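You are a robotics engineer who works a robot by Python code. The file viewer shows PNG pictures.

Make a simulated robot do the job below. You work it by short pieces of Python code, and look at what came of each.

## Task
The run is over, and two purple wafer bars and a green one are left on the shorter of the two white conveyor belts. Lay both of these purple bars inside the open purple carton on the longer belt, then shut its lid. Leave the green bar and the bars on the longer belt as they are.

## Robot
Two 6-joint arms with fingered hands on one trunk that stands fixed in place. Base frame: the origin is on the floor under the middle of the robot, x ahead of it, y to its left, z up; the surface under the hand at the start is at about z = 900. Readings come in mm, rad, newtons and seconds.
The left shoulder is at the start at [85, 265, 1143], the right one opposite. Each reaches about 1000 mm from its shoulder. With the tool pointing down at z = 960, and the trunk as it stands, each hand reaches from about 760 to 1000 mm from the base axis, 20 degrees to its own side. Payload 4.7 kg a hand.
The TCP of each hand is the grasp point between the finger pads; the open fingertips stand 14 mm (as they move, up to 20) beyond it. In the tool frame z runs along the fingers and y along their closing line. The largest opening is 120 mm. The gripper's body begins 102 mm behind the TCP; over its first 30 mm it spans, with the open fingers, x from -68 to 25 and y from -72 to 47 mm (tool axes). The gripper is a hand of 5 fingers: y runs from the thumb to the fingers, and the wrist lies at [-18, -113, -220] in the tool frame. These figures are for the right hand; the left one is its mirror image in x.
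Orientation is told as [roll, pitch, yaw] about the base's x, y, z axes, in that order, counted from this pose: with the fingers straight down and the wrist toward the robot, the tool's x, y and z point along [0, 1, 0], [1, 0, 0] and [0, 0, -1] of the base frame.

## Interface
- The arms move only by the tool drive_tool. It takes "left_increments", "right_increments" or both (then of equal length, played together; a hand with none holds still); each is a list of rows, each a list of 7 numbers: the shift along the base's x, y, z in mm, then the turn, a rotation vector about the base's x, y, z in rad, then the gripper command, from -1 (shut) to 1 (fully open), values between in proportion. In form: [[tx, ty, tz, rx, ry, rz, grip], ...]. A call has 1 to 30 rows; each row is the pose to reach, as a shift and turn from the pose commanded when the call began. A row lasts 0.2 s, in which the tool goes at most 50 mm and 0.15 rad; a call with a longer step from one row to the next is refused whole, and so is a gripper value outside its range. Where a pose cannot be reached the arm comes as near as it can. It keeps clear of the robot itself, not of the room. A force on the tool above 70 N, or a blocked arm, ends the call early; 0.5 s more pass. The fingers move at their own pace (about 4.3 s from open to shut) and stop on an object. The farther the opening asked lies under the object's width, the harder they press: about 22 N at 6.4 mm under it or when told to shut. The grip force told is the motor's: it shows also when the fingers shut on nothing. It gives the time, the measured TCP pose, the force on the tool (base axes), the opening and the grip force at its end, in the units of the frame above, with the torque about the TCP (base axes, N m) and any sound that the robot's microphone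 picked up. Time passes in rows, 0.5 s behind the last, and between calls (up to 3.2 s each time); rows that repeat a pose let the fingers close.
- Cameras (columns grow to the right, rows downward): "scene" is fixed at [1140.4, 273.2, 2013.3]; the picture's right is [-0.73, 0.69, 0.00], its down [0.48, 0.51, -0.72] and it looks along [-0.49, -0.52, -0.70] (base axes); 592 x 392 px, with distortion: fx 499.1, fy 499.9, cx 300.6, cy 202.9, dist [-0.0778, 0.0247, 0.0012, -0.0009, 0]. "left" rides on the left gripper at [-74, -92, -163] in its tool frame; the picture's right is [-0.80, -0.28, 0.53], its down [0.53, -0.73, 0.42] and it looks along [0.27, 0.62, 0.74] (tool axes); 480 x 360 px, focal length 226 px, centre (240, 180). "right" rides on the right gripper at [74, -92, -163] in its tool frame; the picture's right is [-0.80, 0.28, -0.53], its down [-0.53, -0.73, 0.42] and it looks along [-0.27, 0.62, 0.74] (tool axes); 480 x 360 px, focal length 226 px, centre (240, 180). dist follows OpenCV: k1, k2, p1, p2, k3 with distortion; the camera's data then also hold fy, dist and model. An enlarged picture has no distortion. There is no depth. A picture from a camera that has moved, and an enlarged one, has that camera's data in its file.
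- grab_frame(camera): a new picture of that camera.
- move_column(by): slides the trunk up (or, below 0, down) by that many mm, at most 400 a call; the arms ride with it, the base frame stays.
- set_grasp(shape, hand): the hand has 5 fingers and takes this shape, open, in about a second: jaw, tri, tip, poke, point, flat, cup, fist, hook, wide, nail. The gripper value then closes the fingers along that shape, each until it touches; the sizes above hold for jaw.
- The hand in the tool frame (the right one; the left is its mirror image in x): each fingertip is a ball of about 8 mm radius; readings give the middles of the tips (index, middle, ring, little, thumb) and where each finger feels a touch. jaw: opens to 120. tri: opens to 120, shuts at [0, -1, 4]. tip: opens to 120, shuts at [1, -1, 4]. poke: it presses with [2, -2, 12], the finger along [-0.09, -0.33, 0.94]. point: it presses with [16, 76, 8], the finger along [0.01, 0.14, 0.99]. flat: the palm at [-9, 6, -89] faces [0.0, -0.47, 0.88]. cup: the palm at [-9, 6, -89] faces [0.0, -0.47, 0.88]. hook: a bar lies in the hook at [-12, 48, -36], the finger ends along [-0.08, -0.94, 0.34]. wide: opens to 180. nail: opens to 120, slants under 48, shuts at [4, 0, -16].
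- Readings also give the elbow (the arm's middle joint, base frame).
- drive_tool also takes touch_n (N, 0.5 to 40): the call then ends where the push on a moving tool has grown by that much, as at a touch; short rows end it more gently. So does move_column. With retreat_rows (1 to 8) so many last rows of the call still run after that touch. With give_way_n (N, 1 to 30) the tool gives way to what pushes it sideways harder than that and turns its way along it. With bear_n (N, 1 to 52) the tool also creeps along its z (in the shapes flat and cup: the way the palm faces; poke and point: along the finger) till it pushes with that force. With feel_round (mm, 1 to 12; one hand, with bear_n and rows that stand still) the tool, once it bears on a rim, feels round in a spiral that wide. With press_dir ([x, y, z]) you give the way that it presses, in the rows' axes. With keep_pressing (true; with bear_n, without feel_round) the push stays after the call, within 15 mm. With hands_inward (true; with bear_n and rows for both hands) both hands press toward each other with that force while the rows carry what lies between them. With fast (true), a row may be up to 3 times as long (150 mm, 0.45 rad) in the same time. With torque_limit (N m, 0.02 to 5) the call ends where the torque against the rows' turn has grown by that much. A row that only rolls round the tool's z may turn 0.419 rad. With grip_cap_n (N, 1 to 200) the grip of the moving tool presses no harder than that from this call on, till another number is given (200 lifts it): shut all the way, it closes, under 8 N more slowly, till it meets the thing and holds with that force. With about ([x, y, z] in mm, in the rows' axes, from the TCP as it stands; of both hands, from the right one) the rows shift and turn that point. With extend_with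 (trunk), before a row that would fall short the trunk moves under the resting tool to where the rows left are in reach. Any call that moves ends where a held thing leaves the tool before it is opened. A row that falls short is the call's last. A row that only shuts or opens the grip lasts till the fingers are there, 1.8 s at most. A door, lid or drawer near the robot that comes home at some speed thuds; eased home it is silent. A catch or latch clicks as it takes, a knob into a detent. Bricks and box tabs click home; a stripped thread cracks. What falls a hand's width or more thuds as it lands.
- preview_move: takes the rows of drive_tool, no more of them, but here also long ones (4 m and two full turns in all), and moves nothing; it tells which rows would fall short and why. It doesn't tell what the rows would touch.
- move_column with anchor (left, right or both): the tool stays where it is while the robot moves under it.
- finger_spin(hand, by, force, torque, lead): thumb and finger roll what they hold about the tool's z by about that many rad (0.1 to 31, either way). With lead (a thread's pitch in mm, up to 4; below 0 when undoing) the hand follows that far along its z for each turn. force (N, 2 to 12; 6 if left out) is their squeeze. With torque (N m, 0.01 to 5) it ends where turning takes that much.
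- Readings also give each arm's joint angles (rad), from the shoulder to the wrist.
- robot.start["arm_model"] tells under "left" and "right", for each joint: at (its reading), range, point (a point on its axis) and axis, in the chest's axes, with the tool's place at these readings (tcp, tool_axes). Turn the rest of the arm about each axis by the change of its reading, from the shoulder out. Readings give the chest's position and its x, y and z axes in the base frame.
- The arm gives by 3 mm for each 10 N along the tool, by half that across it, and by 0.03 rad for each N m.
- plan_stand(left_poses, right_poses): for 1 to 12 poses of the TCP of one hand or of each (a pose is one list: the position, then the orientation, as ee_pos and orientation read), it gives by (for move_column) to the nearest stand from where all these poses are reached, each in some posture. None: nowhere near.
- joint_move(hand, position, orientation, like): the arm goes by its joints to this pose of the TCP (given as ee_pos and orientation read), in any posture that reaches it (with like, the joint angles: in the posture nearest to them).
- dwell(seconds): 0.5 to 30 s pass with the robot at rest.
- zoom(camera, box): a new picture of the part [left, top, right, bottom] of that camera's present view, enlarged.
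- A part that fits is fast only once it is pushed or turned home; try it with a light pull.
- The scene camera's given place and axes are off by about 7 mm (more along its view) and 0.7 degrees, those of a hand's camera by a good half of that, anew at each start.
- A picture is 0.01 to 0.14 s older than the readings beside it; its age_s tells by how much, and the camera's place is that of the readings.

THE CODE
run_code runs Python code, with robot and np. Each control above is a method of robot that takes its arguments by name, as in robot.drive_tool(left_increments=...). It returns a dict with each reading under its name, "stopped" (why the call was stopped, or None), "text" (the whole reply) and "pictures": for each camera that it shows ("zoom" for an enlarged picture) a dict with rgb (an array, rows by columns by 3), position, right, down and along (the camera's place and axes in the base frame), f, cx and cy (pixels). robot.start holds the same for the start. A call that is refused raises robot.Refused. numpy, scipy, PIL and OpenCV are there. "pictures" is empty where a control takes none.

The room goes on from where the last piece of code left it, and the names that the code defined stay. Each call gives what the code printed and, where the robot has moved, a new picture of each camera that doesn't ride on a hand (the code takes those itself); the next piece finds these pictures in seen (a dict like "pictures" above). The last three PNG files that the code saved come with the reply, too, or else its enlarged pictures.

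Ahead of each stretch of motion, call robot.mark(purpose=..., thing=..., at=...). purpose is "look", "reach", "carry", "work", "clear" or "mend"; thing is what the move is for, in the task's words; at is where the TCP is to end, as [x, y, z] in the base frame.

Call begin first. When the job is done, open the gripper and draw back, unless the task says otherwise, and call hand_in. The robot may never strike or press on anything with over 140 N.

Request:
begin()

```text
The code runs in /workdir/runs/start0.
time: 0.0
left_ee_pos: [684.8, 494.6, 1005.1]
left_orientation: [-0.001, 0.002, 0.001]
left_contact_force: [0.0, 0.1, -0.3]
left_ft_torque: [-0.01, 0.01, -0.02]
left_grip_width: 119.8
left_grasp_force: 0.1
left_shape: jaw
left_fingertips: [[-6.7, 68.1, 3.9], [13.0, 67.9, 4.9], [33.9, 68.6, -0.4], [51.2, 66.9, -22.4], [0.2, -69.1, 3.1]]
left_joint angles: [0.747, 0.981, 0.0, 1.707, 0.934, -1.728, 0.312]
left_elbow: [332.9, 585.8, 1011.5]
right_ee_pos: [250.1, -353.3, 1250.9]
right_orientation: [0.0, 0.001, 0.001]
right_contact_force: [0.4, 0.3, -1.3]
right_ft_torque: [-0.01, -0.01, 0.02]
right_grip_width: 119.5
right_grasp_force: 0.1
right_shape: jaw
right_fingertips: [[7.8, 67.7, 3.4], [-12.5, 68.7, 5.8], [-32.3, 68.8, -0.2], [-50.6, 67.7, -22.0], [0.0, -69.6, 3.4]]
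right_joint angles: [1.248, 2.101, 0.0, 2.419, 2.311, -1.611, 1.049]
right_elbow: [8.9, -638.9, 1333.5]
trunk travel left (down, up): [-614.0, 326.0]
chest position: [2.4, 0.1, 1137.3]
chest axes: [[1.0, 0.0002, -0.0027], [-0.0002, 1.0, -0.0002], [0.0027, 0.0002, 1.0]]
at 0 s; pictures: scene
```

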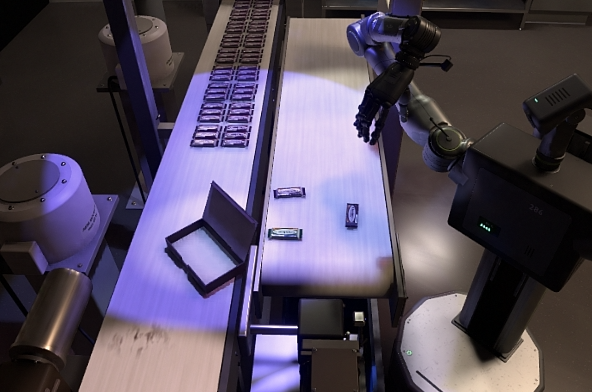

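```python
import numpy as np, cv2
from PIL import Image
print({k:v for k,v in robot.start.items() if k not in('pictures','text')})
p=robot.start['pictures']['scene']; print({k:v for k,v in p.items() if k!='rgb'})
Image.fromarray(p['rgb']).resize((1480,980),Image.LANCZOS).save('s.png')
z1=robot.zoom(camera='scene',box=[150,170,280,310])['pictures']['zoom']; print({k:v for k,v in z1.items() if k!='rgb'}, z1['rgb'].shape)
z2=robot.zoom(camera='scene',box=[255,170,375,260])['pictures']['zoom']; print({k:v for k,v in z2.items() if k!='rgb'}, z2['rgb'].shape)
Image.fromarray(z1['rgb']).save('z1.png');Image.fromarray(z2['rgb']).save('z2.png')
```

```text
{'stopped': None, 'time': 0.0, 'left_ee_pos': [684.8, 494.6, 1005.1], 'left_orientation': [-0.001, 0.002, 0.001], 'left_contact_force': [0.0, 0.1, -0.3], 'left_ft_torque': [-0.01, 0.01, -0.02], 'left_grip_width': 119.8, 'left_grasp_force': 0.1, 'left_shape': 'jaw', 'left_fingertips': [[-6.7, 68.1, 3.9], [13.0, 67.9, 4.9], [33.9, 68.6, -0.4], [51.2, 66.9, -22.4], [0.2, -69.1, 3.1]], 'left_joint angles': [0.747, 0.981, 0.0, 1.707, 0.934, -1.728, 0.312], 'left_elbow': [332.9, 585.8, 1011.5], 'right_ee_pos': [250.1, -353.3, 1250.9], 'right_orientation': [0.0, 0.001, 0.001], 'right_contact_force': [0.4, 0.3, -1.3], 'right_ft_torque': [-0.01, -0.01, 0.02], 'right_grip_width': 119.5, 'right_grasp_force': 0.1, 'right_shape': 'jaw', 'right_fingertips': [[7.8, 67.7, 3.4], [-12.5, 68.7, 5.8], [-32.3, 68.8, -0.2], [-50.6, 67.7, -22.0], [0.0, -69.6, 3.4]], 'right_joint angles': [1.248, 2.101, 0.0, 2.419, 2.311, -1.611, 1.049], 'right_elbow': [8.9, -638.9, 1333.5], 'trunk travel left (down, up)': [-614.0, 326.0], 'chest position': [2.4, 0.1, 1137.3], 'chest axes': [[1.0, 0.0002, -0.0027], [-0.0002, 1.0, -0.0002], [0.0027, 0.0002, 1.0]], 'arm_model':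 {'left': {'at': [0.74718, 0.98157, 0.0, 1.70711, 0.93323, -1.7284, 0.31241], 'range': [[-1.15192, 2.96706], [-0.40143, 2.56563], [0.0, 0.0], [0.03491, 2.51327], [-2.86234, 2.86234], [-2.00713, 2.00713], [-3.00197, 3.00197]], 'point': [[67.0, 191.1, 0.5], [82.1, 264.9, 6.3], [149.9, 363.6, -39.4], [331.6, 587.3, -124.9], [419.9, 579.4, -61.1], [564.7, 512.1, 92.7], [598.0, 512.1, 48.9]], 'axis': [[0.0008, -0.9553, -0.2957], [0.7319, -0.2009, 0.6512], [0.0, 0.0, 0.0], [0.43, -0.6052, -0.67], [-0.6532, 0.3038, -0.6936], [-0.2448, -0.9515, -0.1862], [-0.6051, -0.0001, 0.7962]], 'slides': [False, False, False, False, False, False, False], 'tcp': [679.1, 494.2, -127.1], 'tool_axes': [[0.0001, 1.0, 0.0002], [1.0, -0.0001, 0.0041], [0.0041, 0.0002, -1.0]]}, 'right': {'at': [1.24861, 2.10173, 0.0, 2.4185, 2.31082, -1.61111, 1.04964], 'range': [[-1.15192, 2.96706], [-0.40143, 2.56563], [0.0, 0.0], [0.03491, 2.51327], [-2.86234, 2.86234], [-2.00713, 2.00713], [-3.00197, 3.00197]], 'point': [[67.0, -191.5, 0.5], [88.1, -262.5, 15.1], [60.2, -378.9, 60.7], [5.2, -641.4, 196.6], [46.9, -563.6, 261.0], [129.3, -371.5, 334.8], [162.6, -371.5, 291.0]], 'axis': [[-0.0008, -0.9554, 0.2954], [-0.3143, -0.2802, -0.907], [0.0, 0.0, 0.0], [-0.924, 0.3097, 0.2245], [0.3714, 0.8667, 0.3331], [0.6905, -0.4977, 0.5249], [0.6052, 0.0, -0.7961]], 'slides': [False, False, False, False, False, False, False], 'tcp': [243.6, -353.6, 115.0], 'tool_axes': [[-0.0002, 1.0, -0.0002], [1.0, 0.0002, 0.0043], [0.0043, -0.0002, -1.0]]}}}
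{'position': array([1140.4,  273.2, 2013.3]), 'right': array([-0.7267,  0.687 ,  0.    ]), 'down': array([ 0.478 ,  0.5057, -0.7182]), 'along': array([-0.4934, -0.5219, -0.6958]), 'f': 499.1, 'cx': 300.6, 'cy': 202.9, 'fy': 499.9, 'dist': array([-0.0778,  0.0247,  0.0012, -0.0009,  0.    ]), 'model': 'radial', 'age_s': 0.024}
{'position': array([1140.4,  273.2, 2013.3]), 'right': array([-0.7267,  0.687 ,  0.    ]), 'down': array([ 0.478 ,  0.5057, -0.7182]), 'along': array([-0.4934, -0.5219, -0.6958]), 'f': 1389.1, 'cx': 536.0, 'cy': 92.2, 'age_s': 0.024} (393, 592, 3)
{'position': array([1140.4,  273.2, 2013.3]), 'right': array([-0.7267,  0.687 ,  0.    ]), 'down': array([ 0.478 ,  0.5057, -0.7182]), 'along': array([-0.4934, -0.5219, -0.6958]), 'f': 2175.0, 'cx': 232.8, 'cy': 143.3, 'age_s': 0.024} (393, 592, 3)
at 0 s; pictures: s.png, z1.png, z2.png
```

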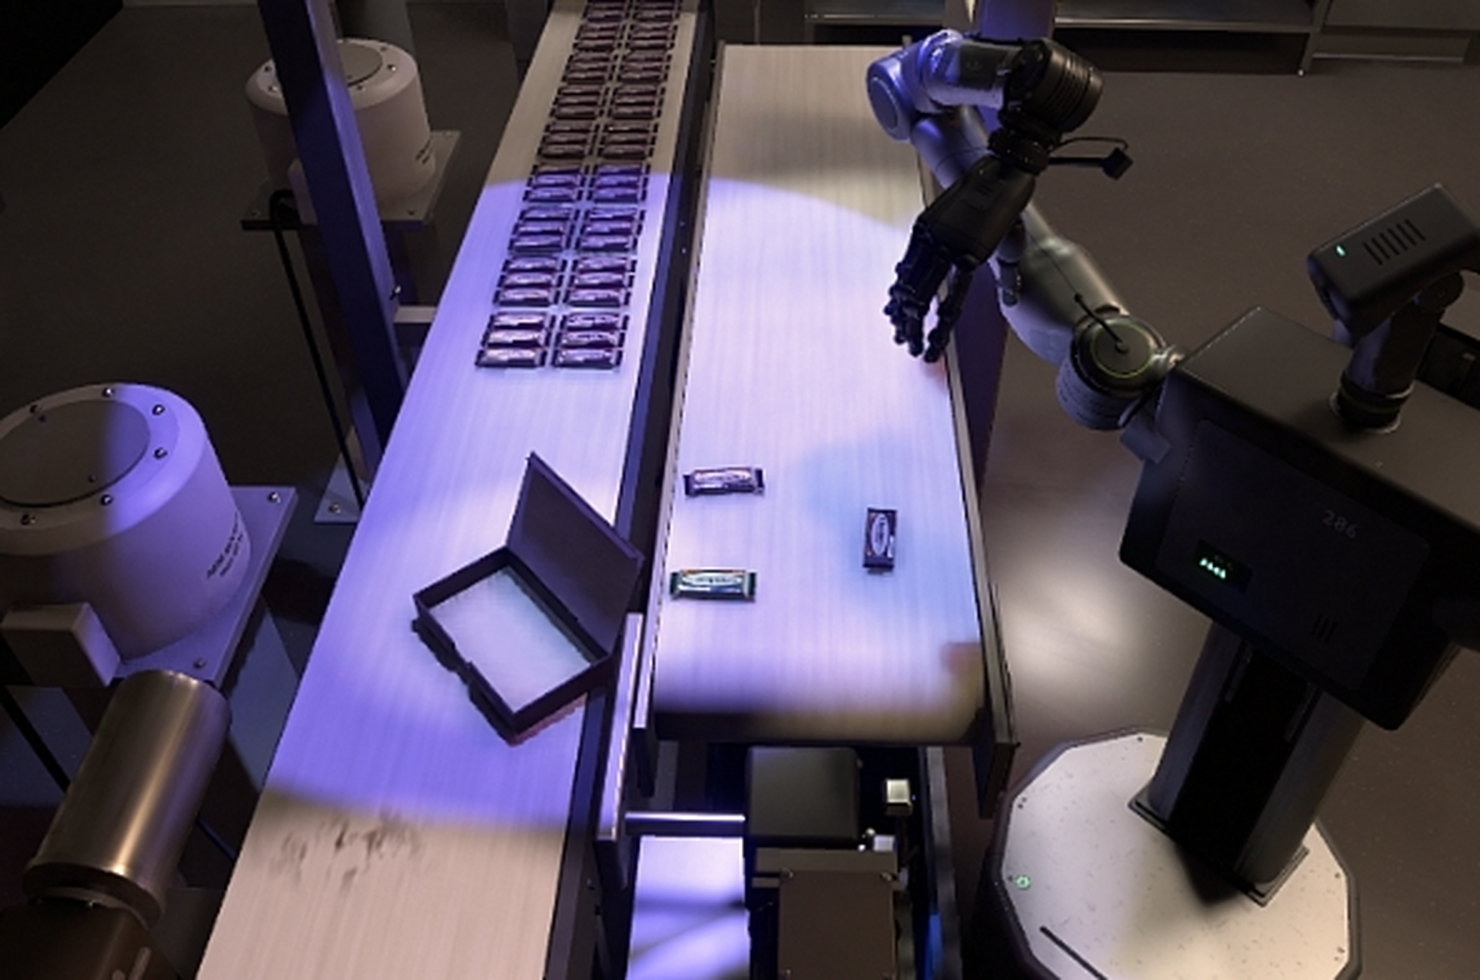

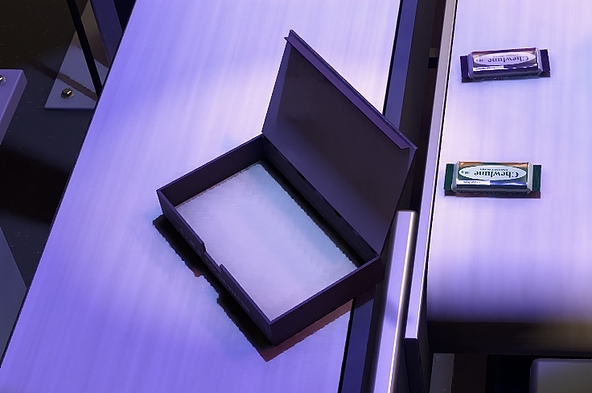

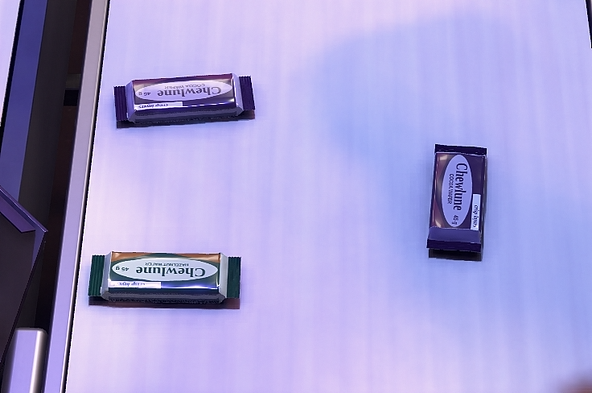

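```python
def ray(p,u,v):
    if 'dist' in p:
        K=np.array([[p['f'],0,p['cx']],[0,p.get('fy',p['f']),p['cy']],[0,0,1]])
        x,y=cv2.undistortPoints(np.array([[[u,v]]],float),K,np.array(p['dist']))[0,0]
    else: x,y=(u-p['cx'])/p['f'],(v-p['cy'])/p['f']
    d=np.array(p['along'])+x*np.array(p['right'])+y*np.array(p['down'])
    return np.array(p['position'],float),d/np.linalg.norm(d)
def onz(p,u,v,z):
    o,d=ray(p,u,v); return o+d*(z-o[2])/d[2]
def proj(p,X):
    X=np.array(X,float)-p['position']; z=X@p['along']
    return np.array([p['cx']+p['f']*(X@p['right'])/z,p['cy']+p['f']*(X@p['down'])/z])
np.set_printoptions(precision=1,suppress=True,linewidth=150)
for n,uv in dict(A=(184,97),B=(458,198),G=(165,275)).items(): print(n,onz(z2,*uv,910))
for uv in [(157,190),(262,134),(380,257),(271,323)]: print(onz(z1,*uv,940))
for uv in [(163,213),(273,345)]: print(onz(z1,*uv,900))
for c in('left','right'):
    q=robot.grab_frame(camera=c)['pictures'][c]; globals()['p0'+c]=q
    print({k:v for k,v in q.items() if k!='rgb'})
    Image.fromarray(q['rgb']).resize((960,720),Image.LANCZOS).save(c+'.png')
```

```text
A [ 350.4 -615.4  910. ]
B [ 280.1 -403.8  910. ]
G [ 481.1 -491.9  910. ]
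[ 764.4 -695.7  940. ]
[ 638.2 -687.6  940. ]
[ 652.4 -467.6  940. ]
[ 777.8 -475.9  940. ]
[ 763.5 -699.4  900. ]
[ 778.3 -481.   900. ]
{'position': array([ 591.8,  421.4, 1167.9]), 'right': array([-0.3, -0.8, -0.5]), 'down': array([-0.7,  0.5, -0.4]), 'along': array([ 0.6,  0.3, -0.7]), 'f': 226.0, 'cx': 240.0, 'cy': 180.0, 'age_s': 0.023}
{'position': array([ 158.6, -279.9, 1412. ]), 'right': array([ 0.3, -0.8,  0.5]), 'down': array([-0.7, -0.5, -0.4]), 'along': array([ 0.6, -0.3, -0.7]), 'f': 226.0, 'cx': 240.0, 'cy': 180.0, 'age_s': 0.023}
at 0 s; pictures: left.png, right.png
```

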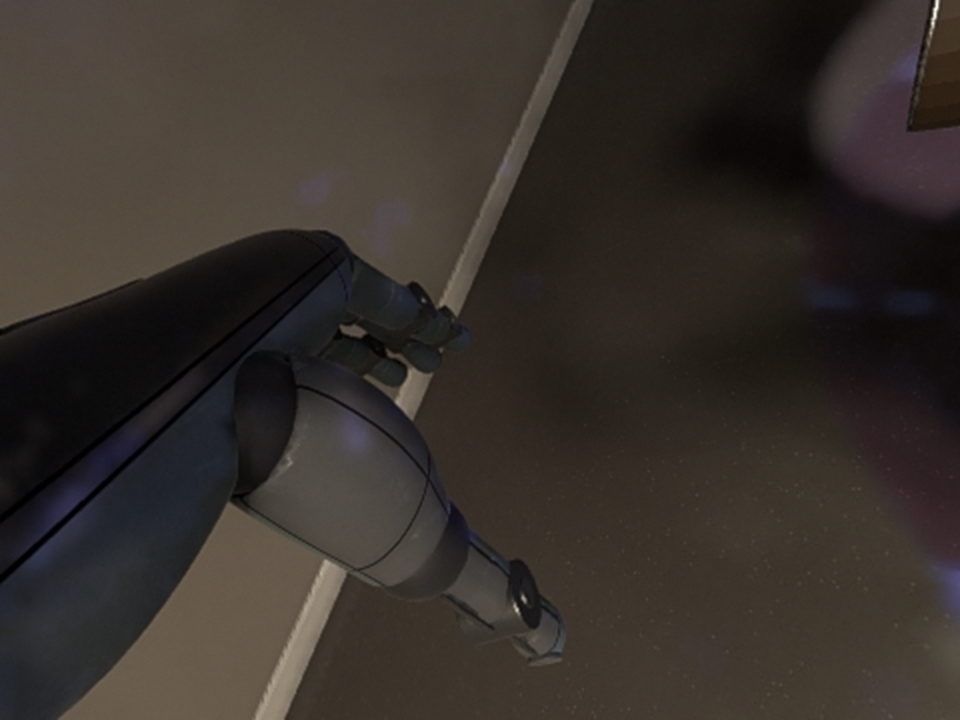

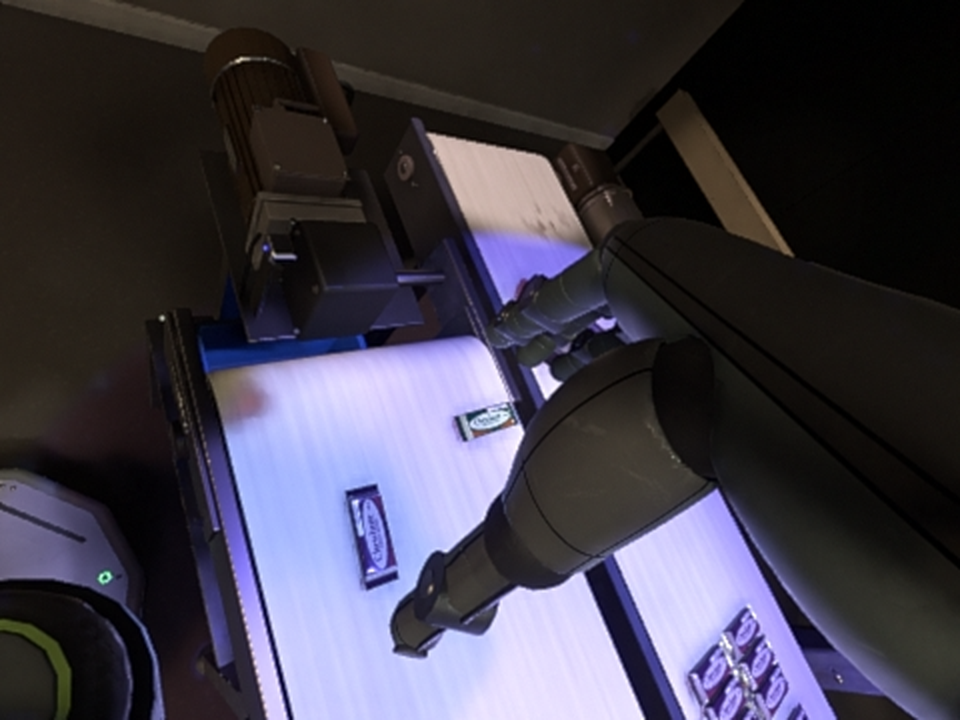

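```python
def Z(cam,box,name=None,s=2):
    q=robot.zoom(camera=cam,box=box)['pictures']['zoom']
    if name:
        h,w=q['rgb'].shape[:2]
        Image.fromarray(q['rgb']).resize((w*s,h*s),Image.LANCZOS).save(name+'.png')
    return q
rB=Z('right',[146,236,226,300],'a'); sB=Z('scene',[317,192,387,238],'b'); rG=Z('right',[205,180,285,240],'c')
print(rB['rgb'].shape,sB['rgb'].shape,rB['f'],sB['f'])
```

```text
(360, 480, 3) (393, 592, 3) 1271.5 4208.2
at 0 s; pictures: a.png, b.png, c.png
```

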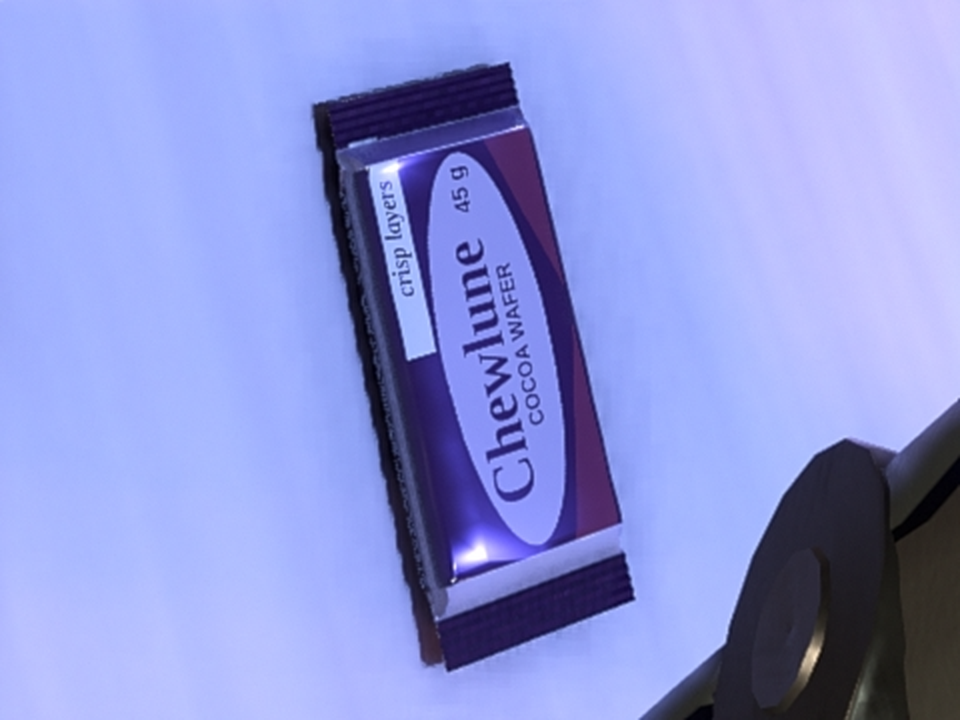

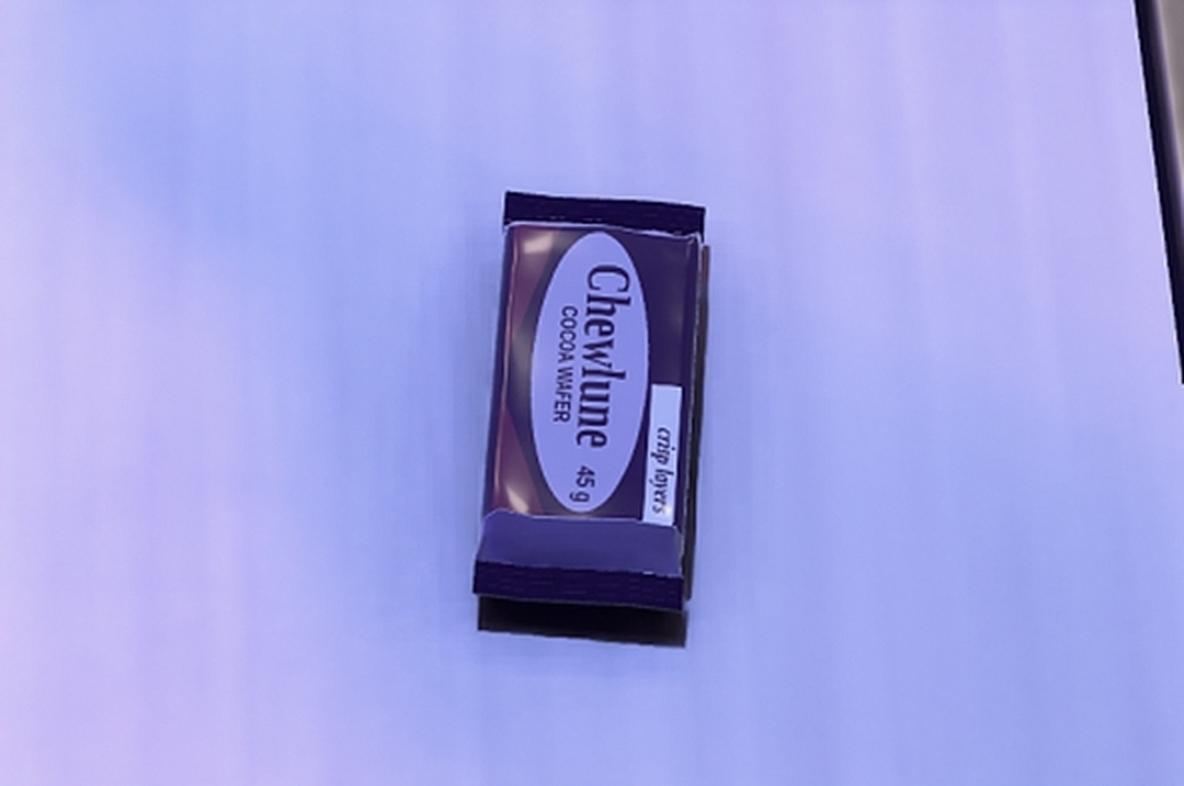

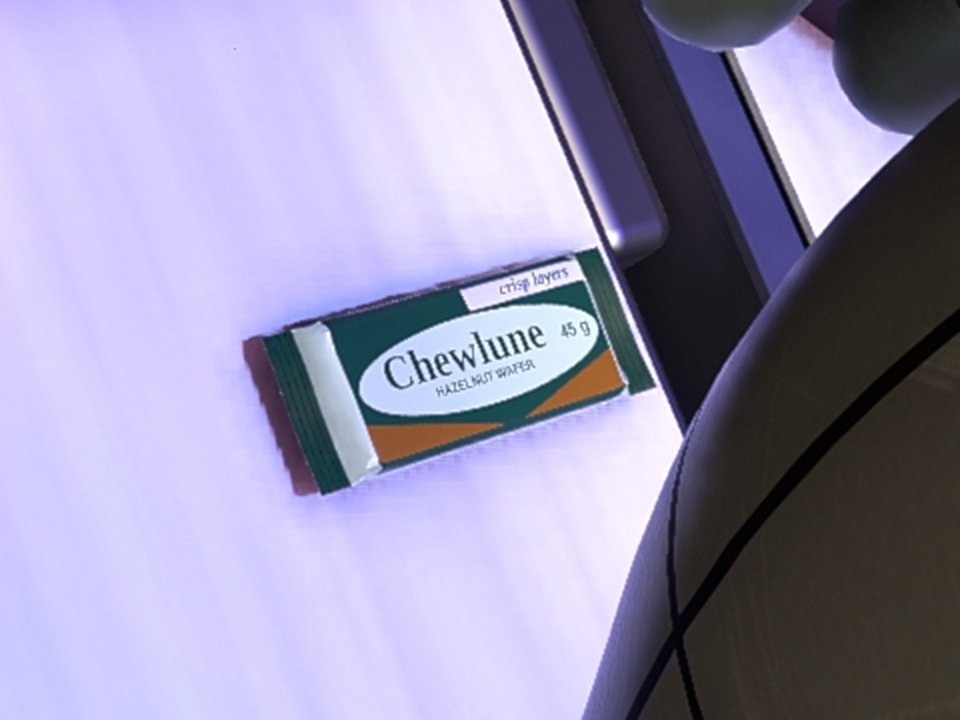

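```python
def tri(*obs):
    A=np.zeros((3,3));b=np.zeros(3);R=[]
    for p,u,v in obs:
        o,d=ray(p,u,v);M=np.eye(3)-np.outer(d,d);A+=M;b+=M@o;R.append((o,M))
    X=np.linalg.solve(A,b); return X,[round(float(np.linalg.norm(M@(X-o))),1) for o,M in R]
def h(p,u,v,s=2): return (p,(u+.5)/s-.5,(v+.5)/s-.5)
pairsB=[((458,153),(582,512)),((537,545),(599,232)),((436,353),(654,384)),((408,360),(681,387)),((510,63),(473,592)),((329,108),(683,610)),((635,598),(507,192)),((447,671),(705,207))]
for a,b in pairsB: print(tri(h(rB,*a),h(sB,*b)))
sG=Z('scene',[250,211,320,257],'a'); sA=Z('scene',[255,170,325,216],'b'); sC=Z('scene',[160,215,260,303],'c')
```

```text
(array([ 314. , -386.2,  924.1]), [7.5, 7.5])
(array([ 258.6, -431.3,  924.6]), [6.6, 6.6])
(array([ 280.3, -398.8,  923.7]), [7.2, 7.2])
(array([ 277.2, -394.8,  923.5]), [7.0, 7.0])
(array([ 336.9, -390.2,  916.5]), [7.0, 7.0])
(array([ 313. , -361.8,  915.9]), [7.3, 7.3])
(array([ 258.7, -454.1,  919.5]), [7.0, 7.0])
(array([ 234.9, -426.1,  919. ]), [6.9, 6.9])
at 0 s; pictures: a.png, b.png, c.png
```

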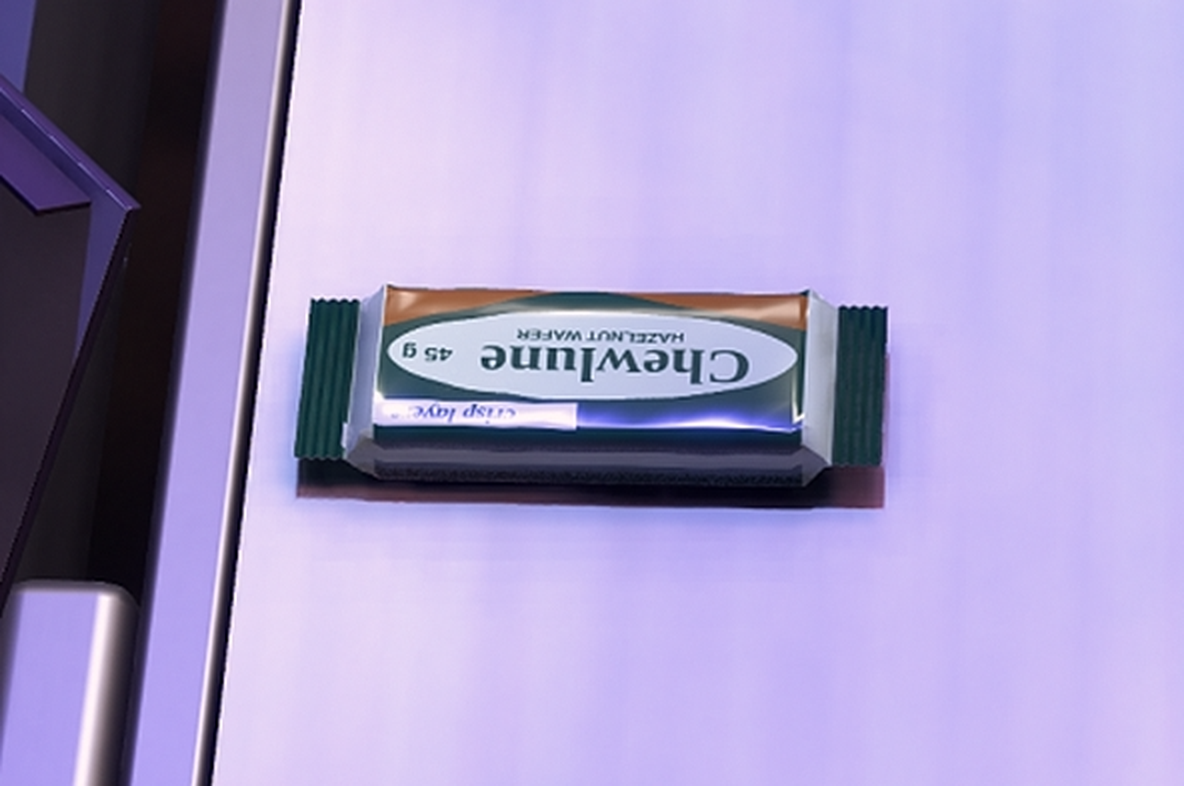

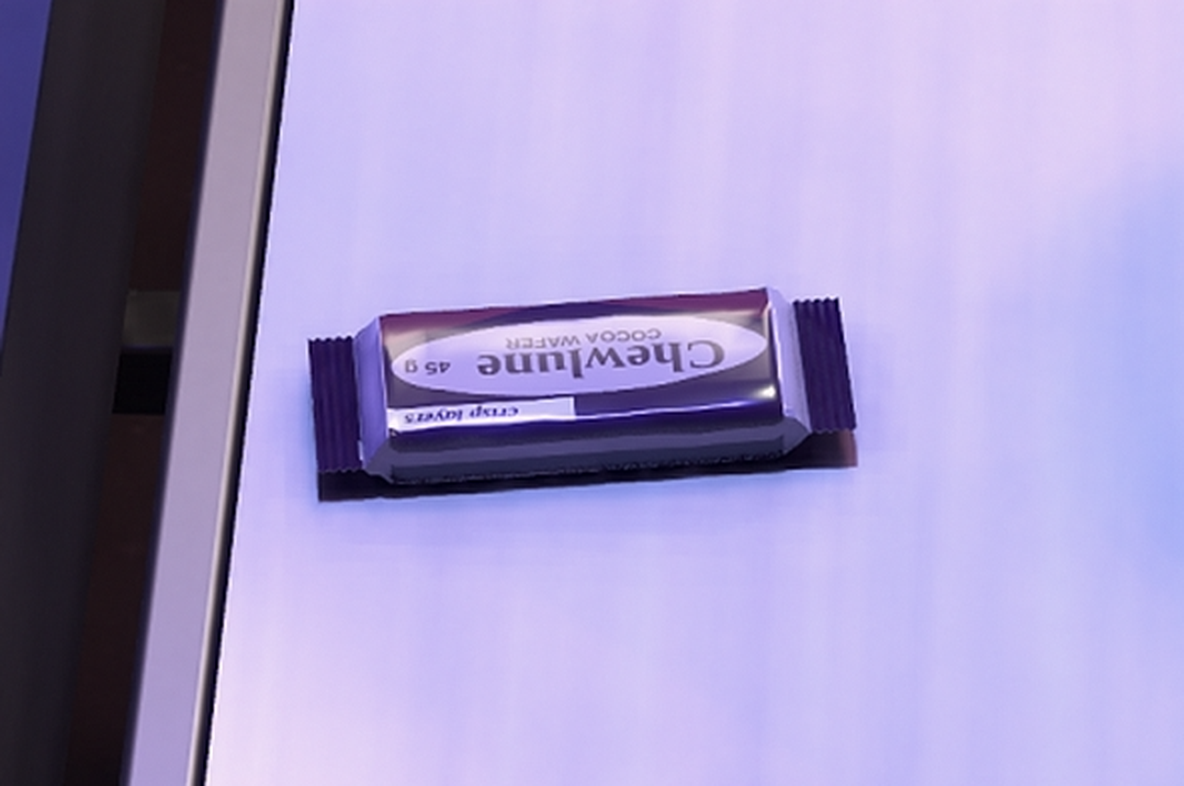

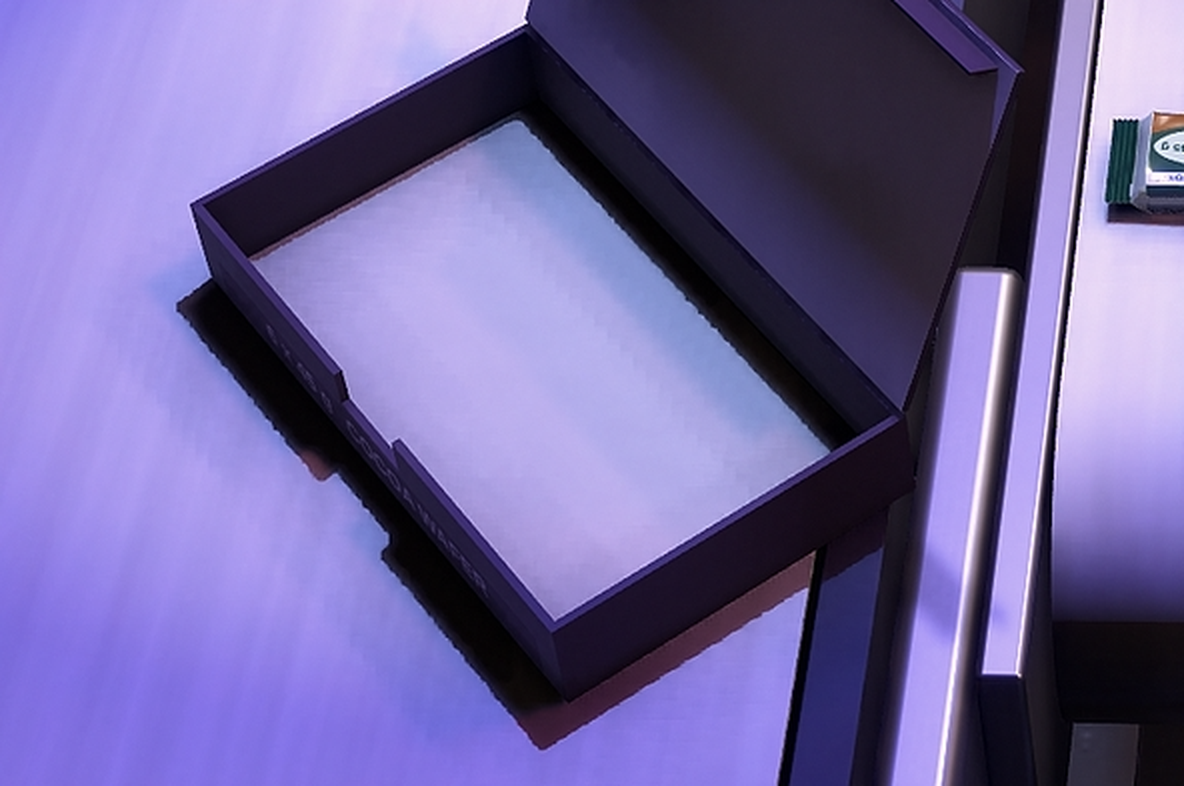

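```python
def ZG(cam,box,name=None,s=2,g=0.55):
    q=robot.zoom(camera=cam,box=box)['pictures']['zoom']
    im=(255*(q['rgb']/255.)**g).astype(np.uint8)
    hh,w=im.shape[:2]
    Image.fromarray(im).resize((w*s,hh*s),Image.LANCZOS).save(name+'.png'); return q
sH=ZG('scene',[330,100,410,153],'a',g=0.45); sL=ZG('scene',[180,175,290,270],'b'); rH=ZG('right',[225,130,335,210],'c')
R0=np.array([[0,1,0],[1,0,0],[0,0,-1.]]).T
for t in robot.start['right_fingertips']:
    X=np.array(robot.start['right_ee_pos'])+R0@t
    print(X,proj(sH,X)*2+.5,proj(rH,X)*2+.5,proj(p0right,X)*2+.5)
```

```text
[ 317.8 -345.5 1247.5] [570.  612.5] [221.  345.4] [501.  337.1]
[ 318.8 -365.8 1245.1] [476.7 574.7] [341.2 437.9] [528.6 358.3]
[ 318.9 -385.6 1251.1] [394.4 497.8] [493.2 501.6] [563.4 372.8]
[ 317.8 -403.9 1272.9] [330.3 348.1] [729.1 515.7] [617.4 376.1]
[ 180.5 -353.3 1247.5] [1032.7  280.5] [-142.5 1628.1] [417.7 631. ]
at 0 s; pictures: a.png, b.png, c.png
```

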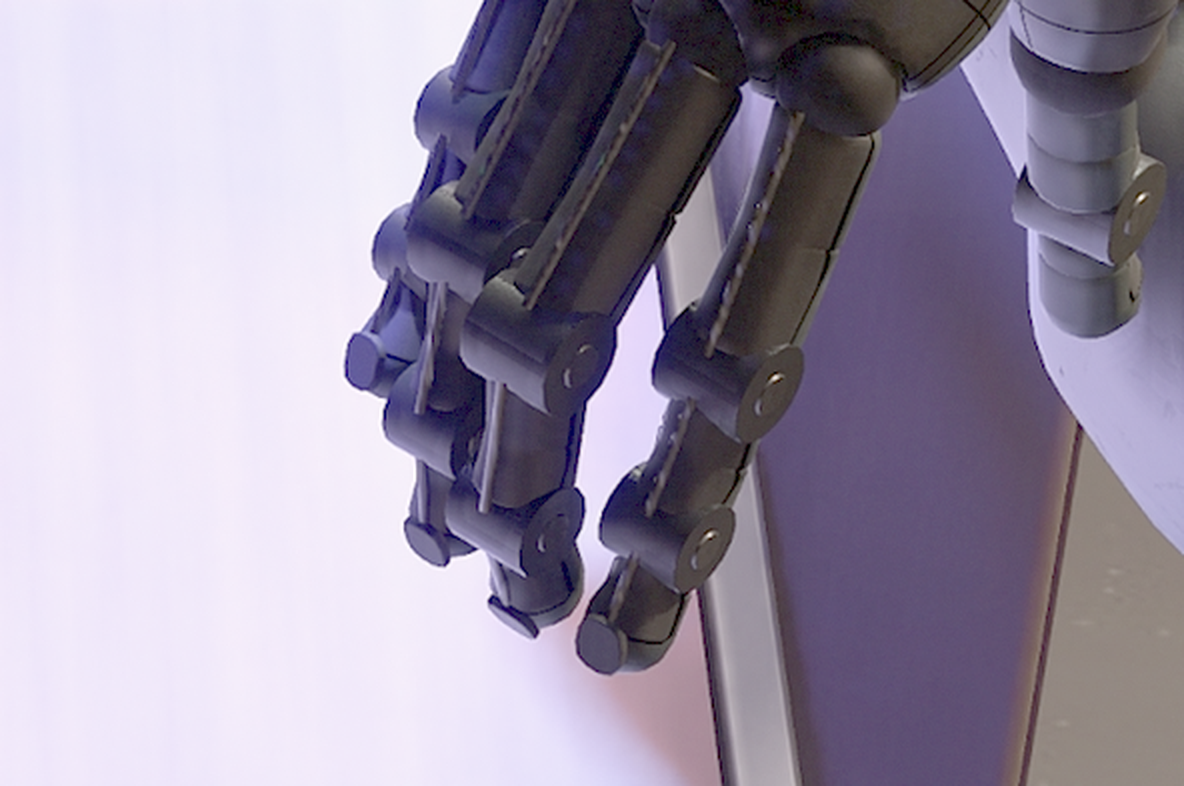

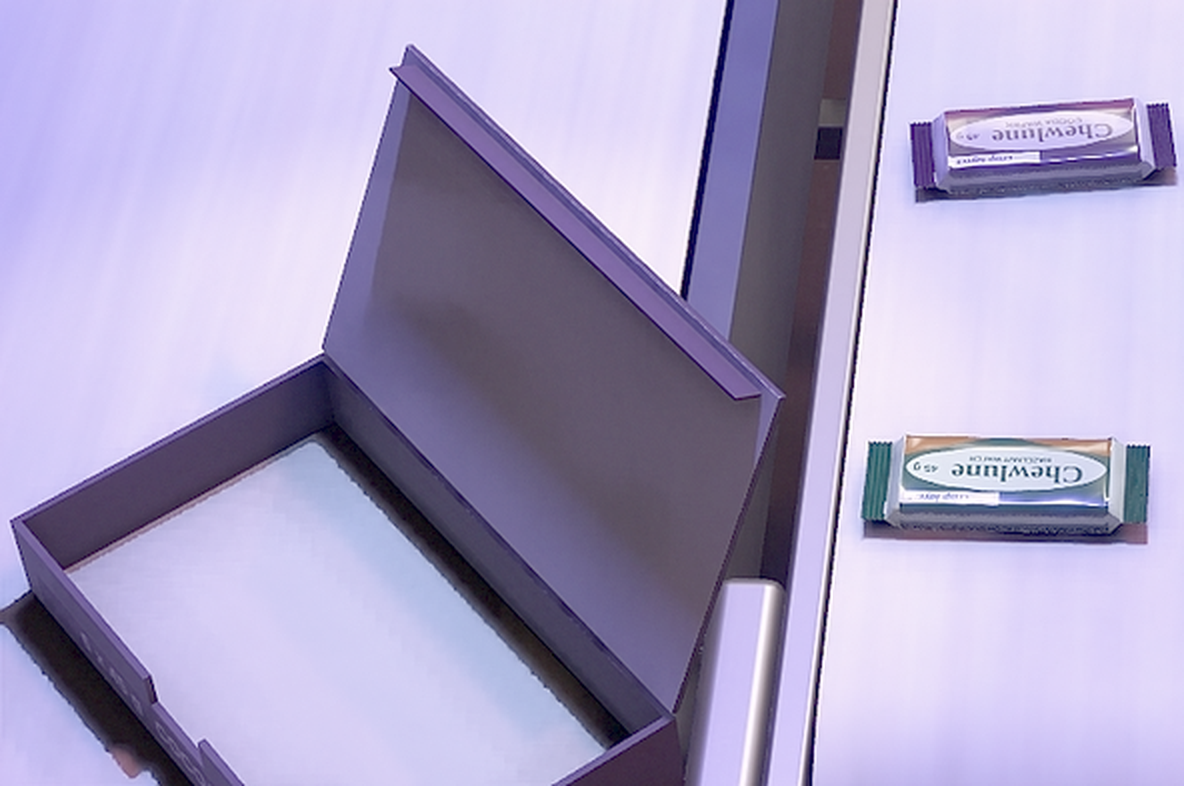

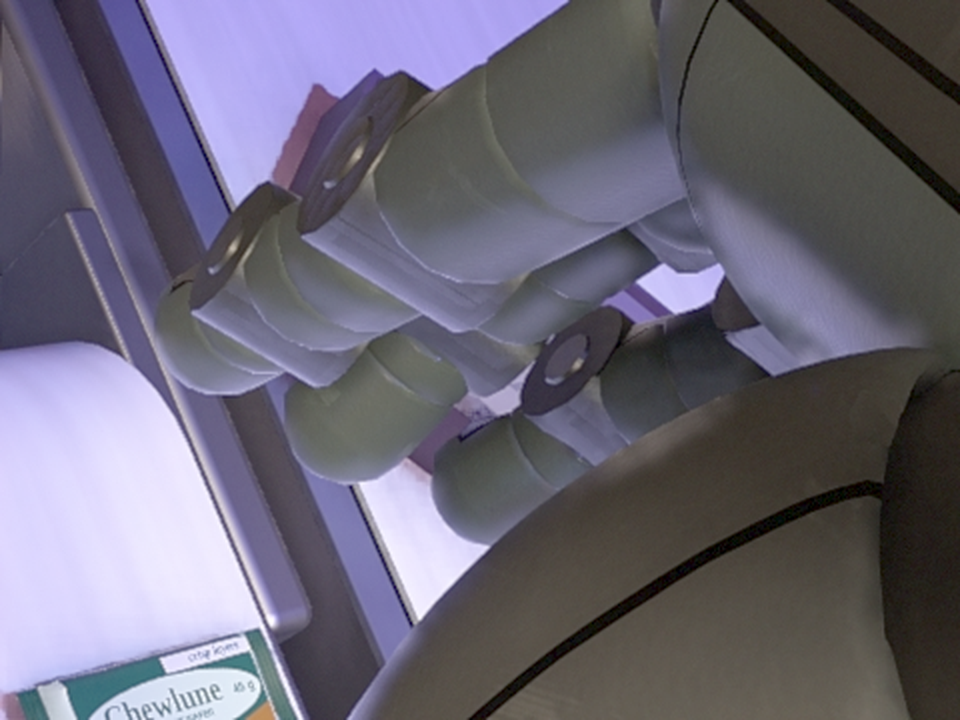

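```python
from scipy.spatial.transform import Rotation as Rot
from scipy.optimize import least_squares
def Rof(o): return Rot.from_euler('xyz',o).as_matrix()@R0
OBS=[]; KNOWN={}
def add(name,p,u,v,Rt=None,s=2,sig=None):
    _,u,v=h(p,u,v,s); OBS.append((name,p,u,v,Rt,sig))
def corr(p,Rt,c):
    q=dict(p)
    if Rt is None: dp=c[0:3]; dR=Rot.from_rotvec(c[3:6]).as_matrix()
    else: dp=Rt@c[6:9]; dR=Rot.from_rotvec(Rt@c[9:12]).as_matrix()
    q['position']=np.array(p['position'])+dp
    for k in('right','down','along'): q[k]=dR@np.array(p[k])
    return q
Rs=Rof(robot.start['right_orientation']); Ps=np.array(robot.start['right_ee_pos'])
for i,(a,b) in enumerate(pairsB): add(f'B{i}',rB,*a,Rs); add(f'B{i}',sB,*b)
pairsG=[((597,327),(388,350)),((359,392),(797,357)),((468,311),(577,403)),((459,290),(576,430)),((597,249),(294,458)),((654,386),(311,298)),((263,338),(884,465)),((322,494),(888,307))]
for i,(a,b) in enumerate(pairsG): add(f'G{i}',rG,*a,Rs); add(f'G{i}',sG,*b)
tips=robot.start['right_fingertips']
for i,uv in [(0,(630,628)),(1,(537,585)),(4,(1090,292))]:
    KNOWN[f't{i}']=Ps+Rs@tips[i]; add(f't{i}',sH,*uv,sig=1.2)
for i,uv in [(0,(213,335)),(1,(346,422)),(2,(493,483))]:
    KNOWN[f't{i}']=Ps+Rs@tips[i]; add(f't{i}',rH,*uv,Rs,sig=1.0)
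add('C_fl',rH,376,69,Rs); add('C_fl',sC,553,631)
def BA(verbose=True):
    global CAL,PTS
    names=sorted({o[0] for o in OBS if o[0] not in KNOWN and sum(q[0]==o[0] for q in OBS)>1})
    X0=[tri(*[(o[1],o[2],o[3]) for o in OBS if o[0]==n])[0] for n in names]
    sg=np.array([5]*3+[.008]*3+[2.5]*3+[.0045]*3)
    def res(x):
        c=x[:12]*sg; P=dict(zip(names,x[12:].reshape(-1,3))); P.update(KNOWN); r=[x[:12]]
        for n,p,u,v,Rt,sig in OBS:
            if n not in P: continue
            q=corr(p,Rt,c); o,d=ray(q,u,v); e=P[n]-o; e=e-d*(d@e); r.append(e/(sig or 0.7))
        return np.concatenate(r)
    s=least_squares(res,np.r_[np.zeros(12),np.ravel(X0)])
    CAL=s.x[:12]*sg; PTS=dict(zip(names,s.x[12:].reshape(-1,3)))
    cov=np.linalg.inv(s.jac.T@s.jac); sd=np.sqrt(np.diag(cov))[12:].reshape(-1,3)
    print('cal',s.x[:12],'cost',s.cost)
    if verbose:
        for n,d in zip(names,sd): print(n,PTS[n],d)
BA()
def S(p): return corr(p,None,CAL)
def onzh(p,u,v,z,s=2): return onz(*h(p,u,v,s),z)
zb=PTS['B4'][2]
print('A',[onzh(S(sA),*uv,zb) for uv in[(308,339),(318,473),(838,297),(857,428)]])
for zr in(935,945):
  print('C',[onzh(S(sC),*uv,zr) for uv in[(191,205),(527,23),(903,415),(553,631)]])
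print([onzh(S(sC),*uv,900) for uv in[(211,278),(567,703)]])
```

```text
cal [ 0.2 -0.4 -0.  -1.1 -0.7  0.1 -0.4 -0.6 -0.1  0.5  0.3 -0.1] cost 4.328558653014767
B0 [ 315.9 -394.3  918.7] [1.4 1.5 2.4]
B1 [ 259.8 -440.4  918.2] [1.5 1.7 2.6]
B2 [ 281.8 -407.3  917.9] [1.4 1.6 2.5]
B3 [ 278.7 -403.2  917.8] [1.4 1.5 2.5]
B4 [ 339.1 -398.3  911.3] [1.4 1.6 2.4]
B5 [ 314.9 -369.6  910.9] [1.4 1.5 2.4]
B6 [ 259.8 -463.7  912.7] [1.5 1.8 2.7]
B7 [ 235.9 -435.2  912.5] [1.6 1.7 2.7]
C_fl [ 785.6 -489.2  941.7] [2.2 2.5 3. ]
G0 [ 513.9 -529.8  919.3] [1.6 2.  2.5]
G1 [ 463.4 -477.6  919.9] [1.5 1.8 2.4]
G2 [ 498.2 -496.9  919.1] [1.5 1.9 2.4]
G3 [ 502.2 -493.   918.5] [1.5 1.9 2.4]
G4 [ 538.9 -526.9  912.5] [1.6 2.1 2.6]
G5 [ 512.4 -552.4  913.8] [1.6 2.1 2.6]
G6 [ 466.  -453.4  913.6] [1.5 1.8 2.4]
G7 [ 439.7 -479.7  914. ] [1.4 1.8 2.4]
A [array([ 386.5, -674.8,  911.3]), array([ 410. , -645. ,  911.3]), array([ 304.3, -612.3,  911.3]), array([ 327.5, -582.8,  911.3])]
C [array([ 768.6, -717.9,  935. ]), array([ 640. , -710.2,  935. ]), array([ 655.2, -486.2,  935. ]), array([ 783.4, -493.9,  935. ])]
C [array([ 772. , -708.7,  945. ]), array([ 644.6, -701.1,  945. ]), array([ 659.7, -479.2,  945. ]), array([ 786.7, -486.8,  945. ])]
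[array([ 769.5, -717.1,  900. ]), array([ 784.5, -493.5,  900. ])]
at 0 s; pictures: none, as the robot has not moved
```

```python
zr=939
Cc=[onzh(S(sC),*uv,zr) for uv in[(191,205),(527,23),(903,415),(553,631)]]
print(Cc)
ey=(Cc[2]-Cc[1]+Cc[3]-Cc[0]); ey/=np.linalg.norm(ey); ex=np.array([ey[1],-ey[0],0]); print(np.degrees(np.arctan2(ex[1],ex[0])))
for uv,c in[((411,45),Cc[1]),((785,396),Cc[2]),((389,69),Cc[1]+ey*8),((735,399),Cc[2]-ey*8),((760,396),Cc[2]-ey*8),((323,348),Cc[1])]:
    o,d=ray(*h(S(sL),*uv)); X=o+d*((c-o)@ey)/(d@ey); r=X-c; print(X,r@ex,r[2],np.hypot(r@ex,r[2]),np.degrees(np.arctan2(r[2],r@ex)))
AM=robot.start['arm_model']['right']; J=[0,1,3,4,5,6]
q0=np.array(AM['at']); rng=np.array(AM['range']); PT=np.array(AM['point']); AX=np.array(AM['axis'])
CH=np.array(robot.start['chest position']); CA=np.array(robot.start['chest axes']).T
def rod(a,t):
    K=np.array([[0,-a[2],a[1]],[a[2],0,-a[0]],[-a[1],a[0],0]]); return np.eye(3)+np.sin(t)*K+(1-np.cos(t))*K@K
def fk(q,dz=0):
    R=np.eye(3);t=np.zeros(3);pts=[];axs=[]
    for k,j in enumerate(J):
        pts.append(R@PT[j]+t); a=AX[j]/np.linalg.norm(AX[j]); axs.append(CA@R@a)
        r=rod(a,q[k]-q0[j]); t=R@(PT[j]-r@PT[j])+t; R=R@r
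    W=lambda p:CA@p+CH+[0,0,dz]
    return W(R@AM['tcp']+t),CA@R@np.array(AM['tool_axes']).T,[W(p) for p in pts],axs
def ik(P,R,dz,qi):
    q=np.array(qi,float)
    for it in range(80):
        p,r,pts,axs=fk(q,dz); e=np.r_[(P-p)/300,Rot.from_matrix(R@r.T).as_rotvec()]
        if np.linalg.norm(e)<1e-4: break
        Jm=np.array([np.r_[np.cross(a,p-o)/300,a] for a,o in zip(axs,pts)]).T
        dq=np.linalg.solve(Jm.T@Jm+1e-3*np.eye(6),Jm.T@e); dq*=min(1,.4/np.abs(dq).max())
        q=np.clip(q+dq,rng[J,0],rng[J,1])
    return q,np.linalg.norm(e)
def RY(yaw,pitch=0,roll=0): return Rof(np.radians([roll,pitch,yaw]))
def show(n,P,R,dz,qi=None):
    q,e=ik(np.array(P,float),R,dz,q0[J] if qi is None else qi); m=np.minimum(q-rng[J,0],rng[J,1]-q)
    print(n,dz,'ok ' if e<1e-3 else 'NO ',' '.join('%5.2f'%x for x in q),'marg %.2f j%d'%(m.min(),J[m.argmin()]),'elbow',fk(q,dz)[2][2]); return q
print(fk(q0[J])[0])
for dz in(0,100,200,300):
    show('B-51',[287,-417,915],RY(-51),dz)
    show('A+53',[357,-629,915],RY(53),dz); show('A-127',[357,-629,915],RY(-127),dz)
    for y in(-94,-50,-4,53,86): show('C%d'%y,[714,-598,918],RY(y),dz)
```

```text
[array([ 770. , -714.2,  939. ]), array([ 641.8, -706.5,  939. ]), array([ 657. , -483.4,  939. ]), array([ 784.7, -491.1,  939. ])]
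-3.8289989549700287
[ 586.1 -702.8 1056.8] -55.90780221785183 117.76431092871803 130.36147926955346 115.39571054426041
[ 600.8 -479.7 1056.6] -56.32751857311378 117.55185820465954 130.3504074254195 115.60242004374645
[ 600.3 -695.7 1058.8] -42.131484378905505 119.80275408133912 126.99512534520282 109.37543508377411
[ 614.1 -488.6 1058.1] -42.42890296326713 119.10952976329668 126.44086320134008 109.60679058148291
[ 604.7 -487.9 1053.2] -51.8722850372202 114.15357702025426 125.38649489279832 114.43742177941586
[ 641.8 -706.5  940.9] -0.08626149895882708 1.89359441681745 1.895558192618956 92.60826985656412
[ 246.4 -353.4 1251.7]
B-51 0 NO   0.12  1.36  2.51  1.06 -2.01  2.13 marg 0.00 j3 elbow [ 129.2 -682.7 1053. ]
A+53 0 NO  -0.71  2.05  1.74  2.50 -0.47 -1.26 marg 0.36 j4 elbow [ 128.3 -656.3 1301.3]
A-127 0 NO   0.17  1.43  2.15  1.30 -2.01  2.73 marg 0.00 j5 elbow [ 135.  -687.4 1086.6]
C-94 0 NO   0.90  0.67  1.23 -0.13 -2.01  1.27 marg 0.00 j5 elbow [ 417.9 -479.2  979.4]
C-50 0 ok   0.72  0.83  1.49  0.31 -1.80  0.80 marg 0.20 j5 elbow [ 352.  -546.4  962.4]
C-4 0 ok   0.65  0.99  1.41  0.89 -1.46  0.11 marg 0.55 j5 elbow [ 307.7 -596.9  990.1]
C53 0 ok   0.91  0.96  0.80  1.31 -1.69 -1.14 marg 0.32 j5 elbow [ 373.8 -567.3 1049.1]
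C86 0 NO   1.31  0.87  0.06  0.94 -1.92 -2.04 marg 0.02 j3 elbow [ 447.  -499.8 1163.2]
B-51 100 NO  -0.19  0.71  2.51  0.16 -2.01  1.25 marg 0.00 j3 elbow [  21.5 -543.9  914.6]
A+53 100 NO  -0.88  1.97  1.73  2.86 -0.60 -1.91 marg 0.00 j4 elbow [ 106.1 -669.6 1373.3]
A-127 100 NO   0.07  1.18  2.13  0.94 -2.01  2.58 marg 0.00 j5 elbow [ 123.4 -661.4 1079.7]
C-94 100 ok   0.78  0.61  1.18 -0.14 -1.95  1.36 marg 0.06 j5 elbow [ 395.4 -467.8 1029.4]
C-50 100 ok   0.60  0.74  1.44  0.23 -1.64  0.82 marg 0.37 j5 elbow [ 326.4 -529.7 1009. ]
C-4 100 ok   0.54  0.90  1.36  0.83 -1.30  0.06 marg 0.70 j5 elbow [ 289.1 -580.1 1037.5]
C53 100 ok   0.82  0.89  0.72  1.29 -1.57 -1.26 marg 0.44 j5 elbow [ 367.5 -555.6 1105.1]
C86 100 NO   1.00  0.82  0.43  1.13 -1.92 -1.91 marg 0.09 j5 elbow [ 416.5 -519.1 1145.2]
B-51 200 NO  -0.38  0.37  2.51 -0.17 -1.90  0.90 marg 0.00 j3 elbow [ -68.1 -414.6  958.8]
A+53 200 ok  -0.43  1.39  1.65  2.07 -0.90 -1.34 marg 0.72 j0 elbow [   6.7 -685.  1267.4]
A-127 200 NO  -0.00  0.93  2.01  0.51 -2.01  2.34 marg 0.00 j5 elbow [ 101.6 -609.2 1082.4]
C-94 200 ok   0.72  0.54  1.03 -0.17 -1.75  1.44 marg 0.26 j5 elbow [ 381.2 -448.5 1094.9]
C-50 200 ok   0.52  0.65  1.32  0.15 -1.44  0.83 marg 0.57 j5 elbow [ 308.1 -504.5 1067.2]
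C-4 200 ok   0.47  0.79  1.23  0.76 -1.14 -0.03 marg 0.87 j5 elbow [ 279.7 -553.5 1093.5]
C53 200 ok   0.84  0.80  0.45  1.25 -1.42 -1.50 marg 0.41 j3 elbow [ 385.1 -528.4 1188.6]
C86 200 NO   1.07  0.75  0.03  1.01 -1.72 -2.19 marg 0.00 j3 elbow [ 441.  -488.6 1255. ]
B-51 300 ok  -0.50  0.21  2.40 -0.27 -1.49  0.85 marg 0.11 j3 elbow [-116.4 -342.8 1057.2]
A+53 300 ok  -0.30  1.11  1.48  1.82 -1.04 -1.39 marg 0.86 j0 elbow [   7.9 -647.6 1251. ]
A-127 300 NO  -1.15  2.57  1.92  0.87 -0.47  3.00 marg 0.00 j0 elbow [ 312.1 -552.2 1625.2]
C-94 300 ok   0.72  0.47  0.76 -0.22 -1.49  1.54 marg 0.52 j5 elbow [ 385.1 -423.1 1182.4]
C-50 300 ok   0.49  0.56  1.11  0.06 -1.20  0.85 marg 0.81 j5 elbow [ 303.3 -474.9 1140.4]
C-4 300 ok   0.46  0.69  1.01  0.75 -0.93 -0.18 marg 0.98 j3 elbow [ 284.8 -520.9 1163.7]
C53 300 NO   0.87  0.72  0.15  1.27 -1.28 -1.75 marg 0.11 j3 elbow [ 404.4 -498.2 1278.6]
C86 300 NO   0.74  0.70  0.51  1.15 -1.72 -2.00 marg 0.29 j5 elbow [ 374.8 -503.  1237. ]
at 0 s; pictures: none, as the robot has not moved
```

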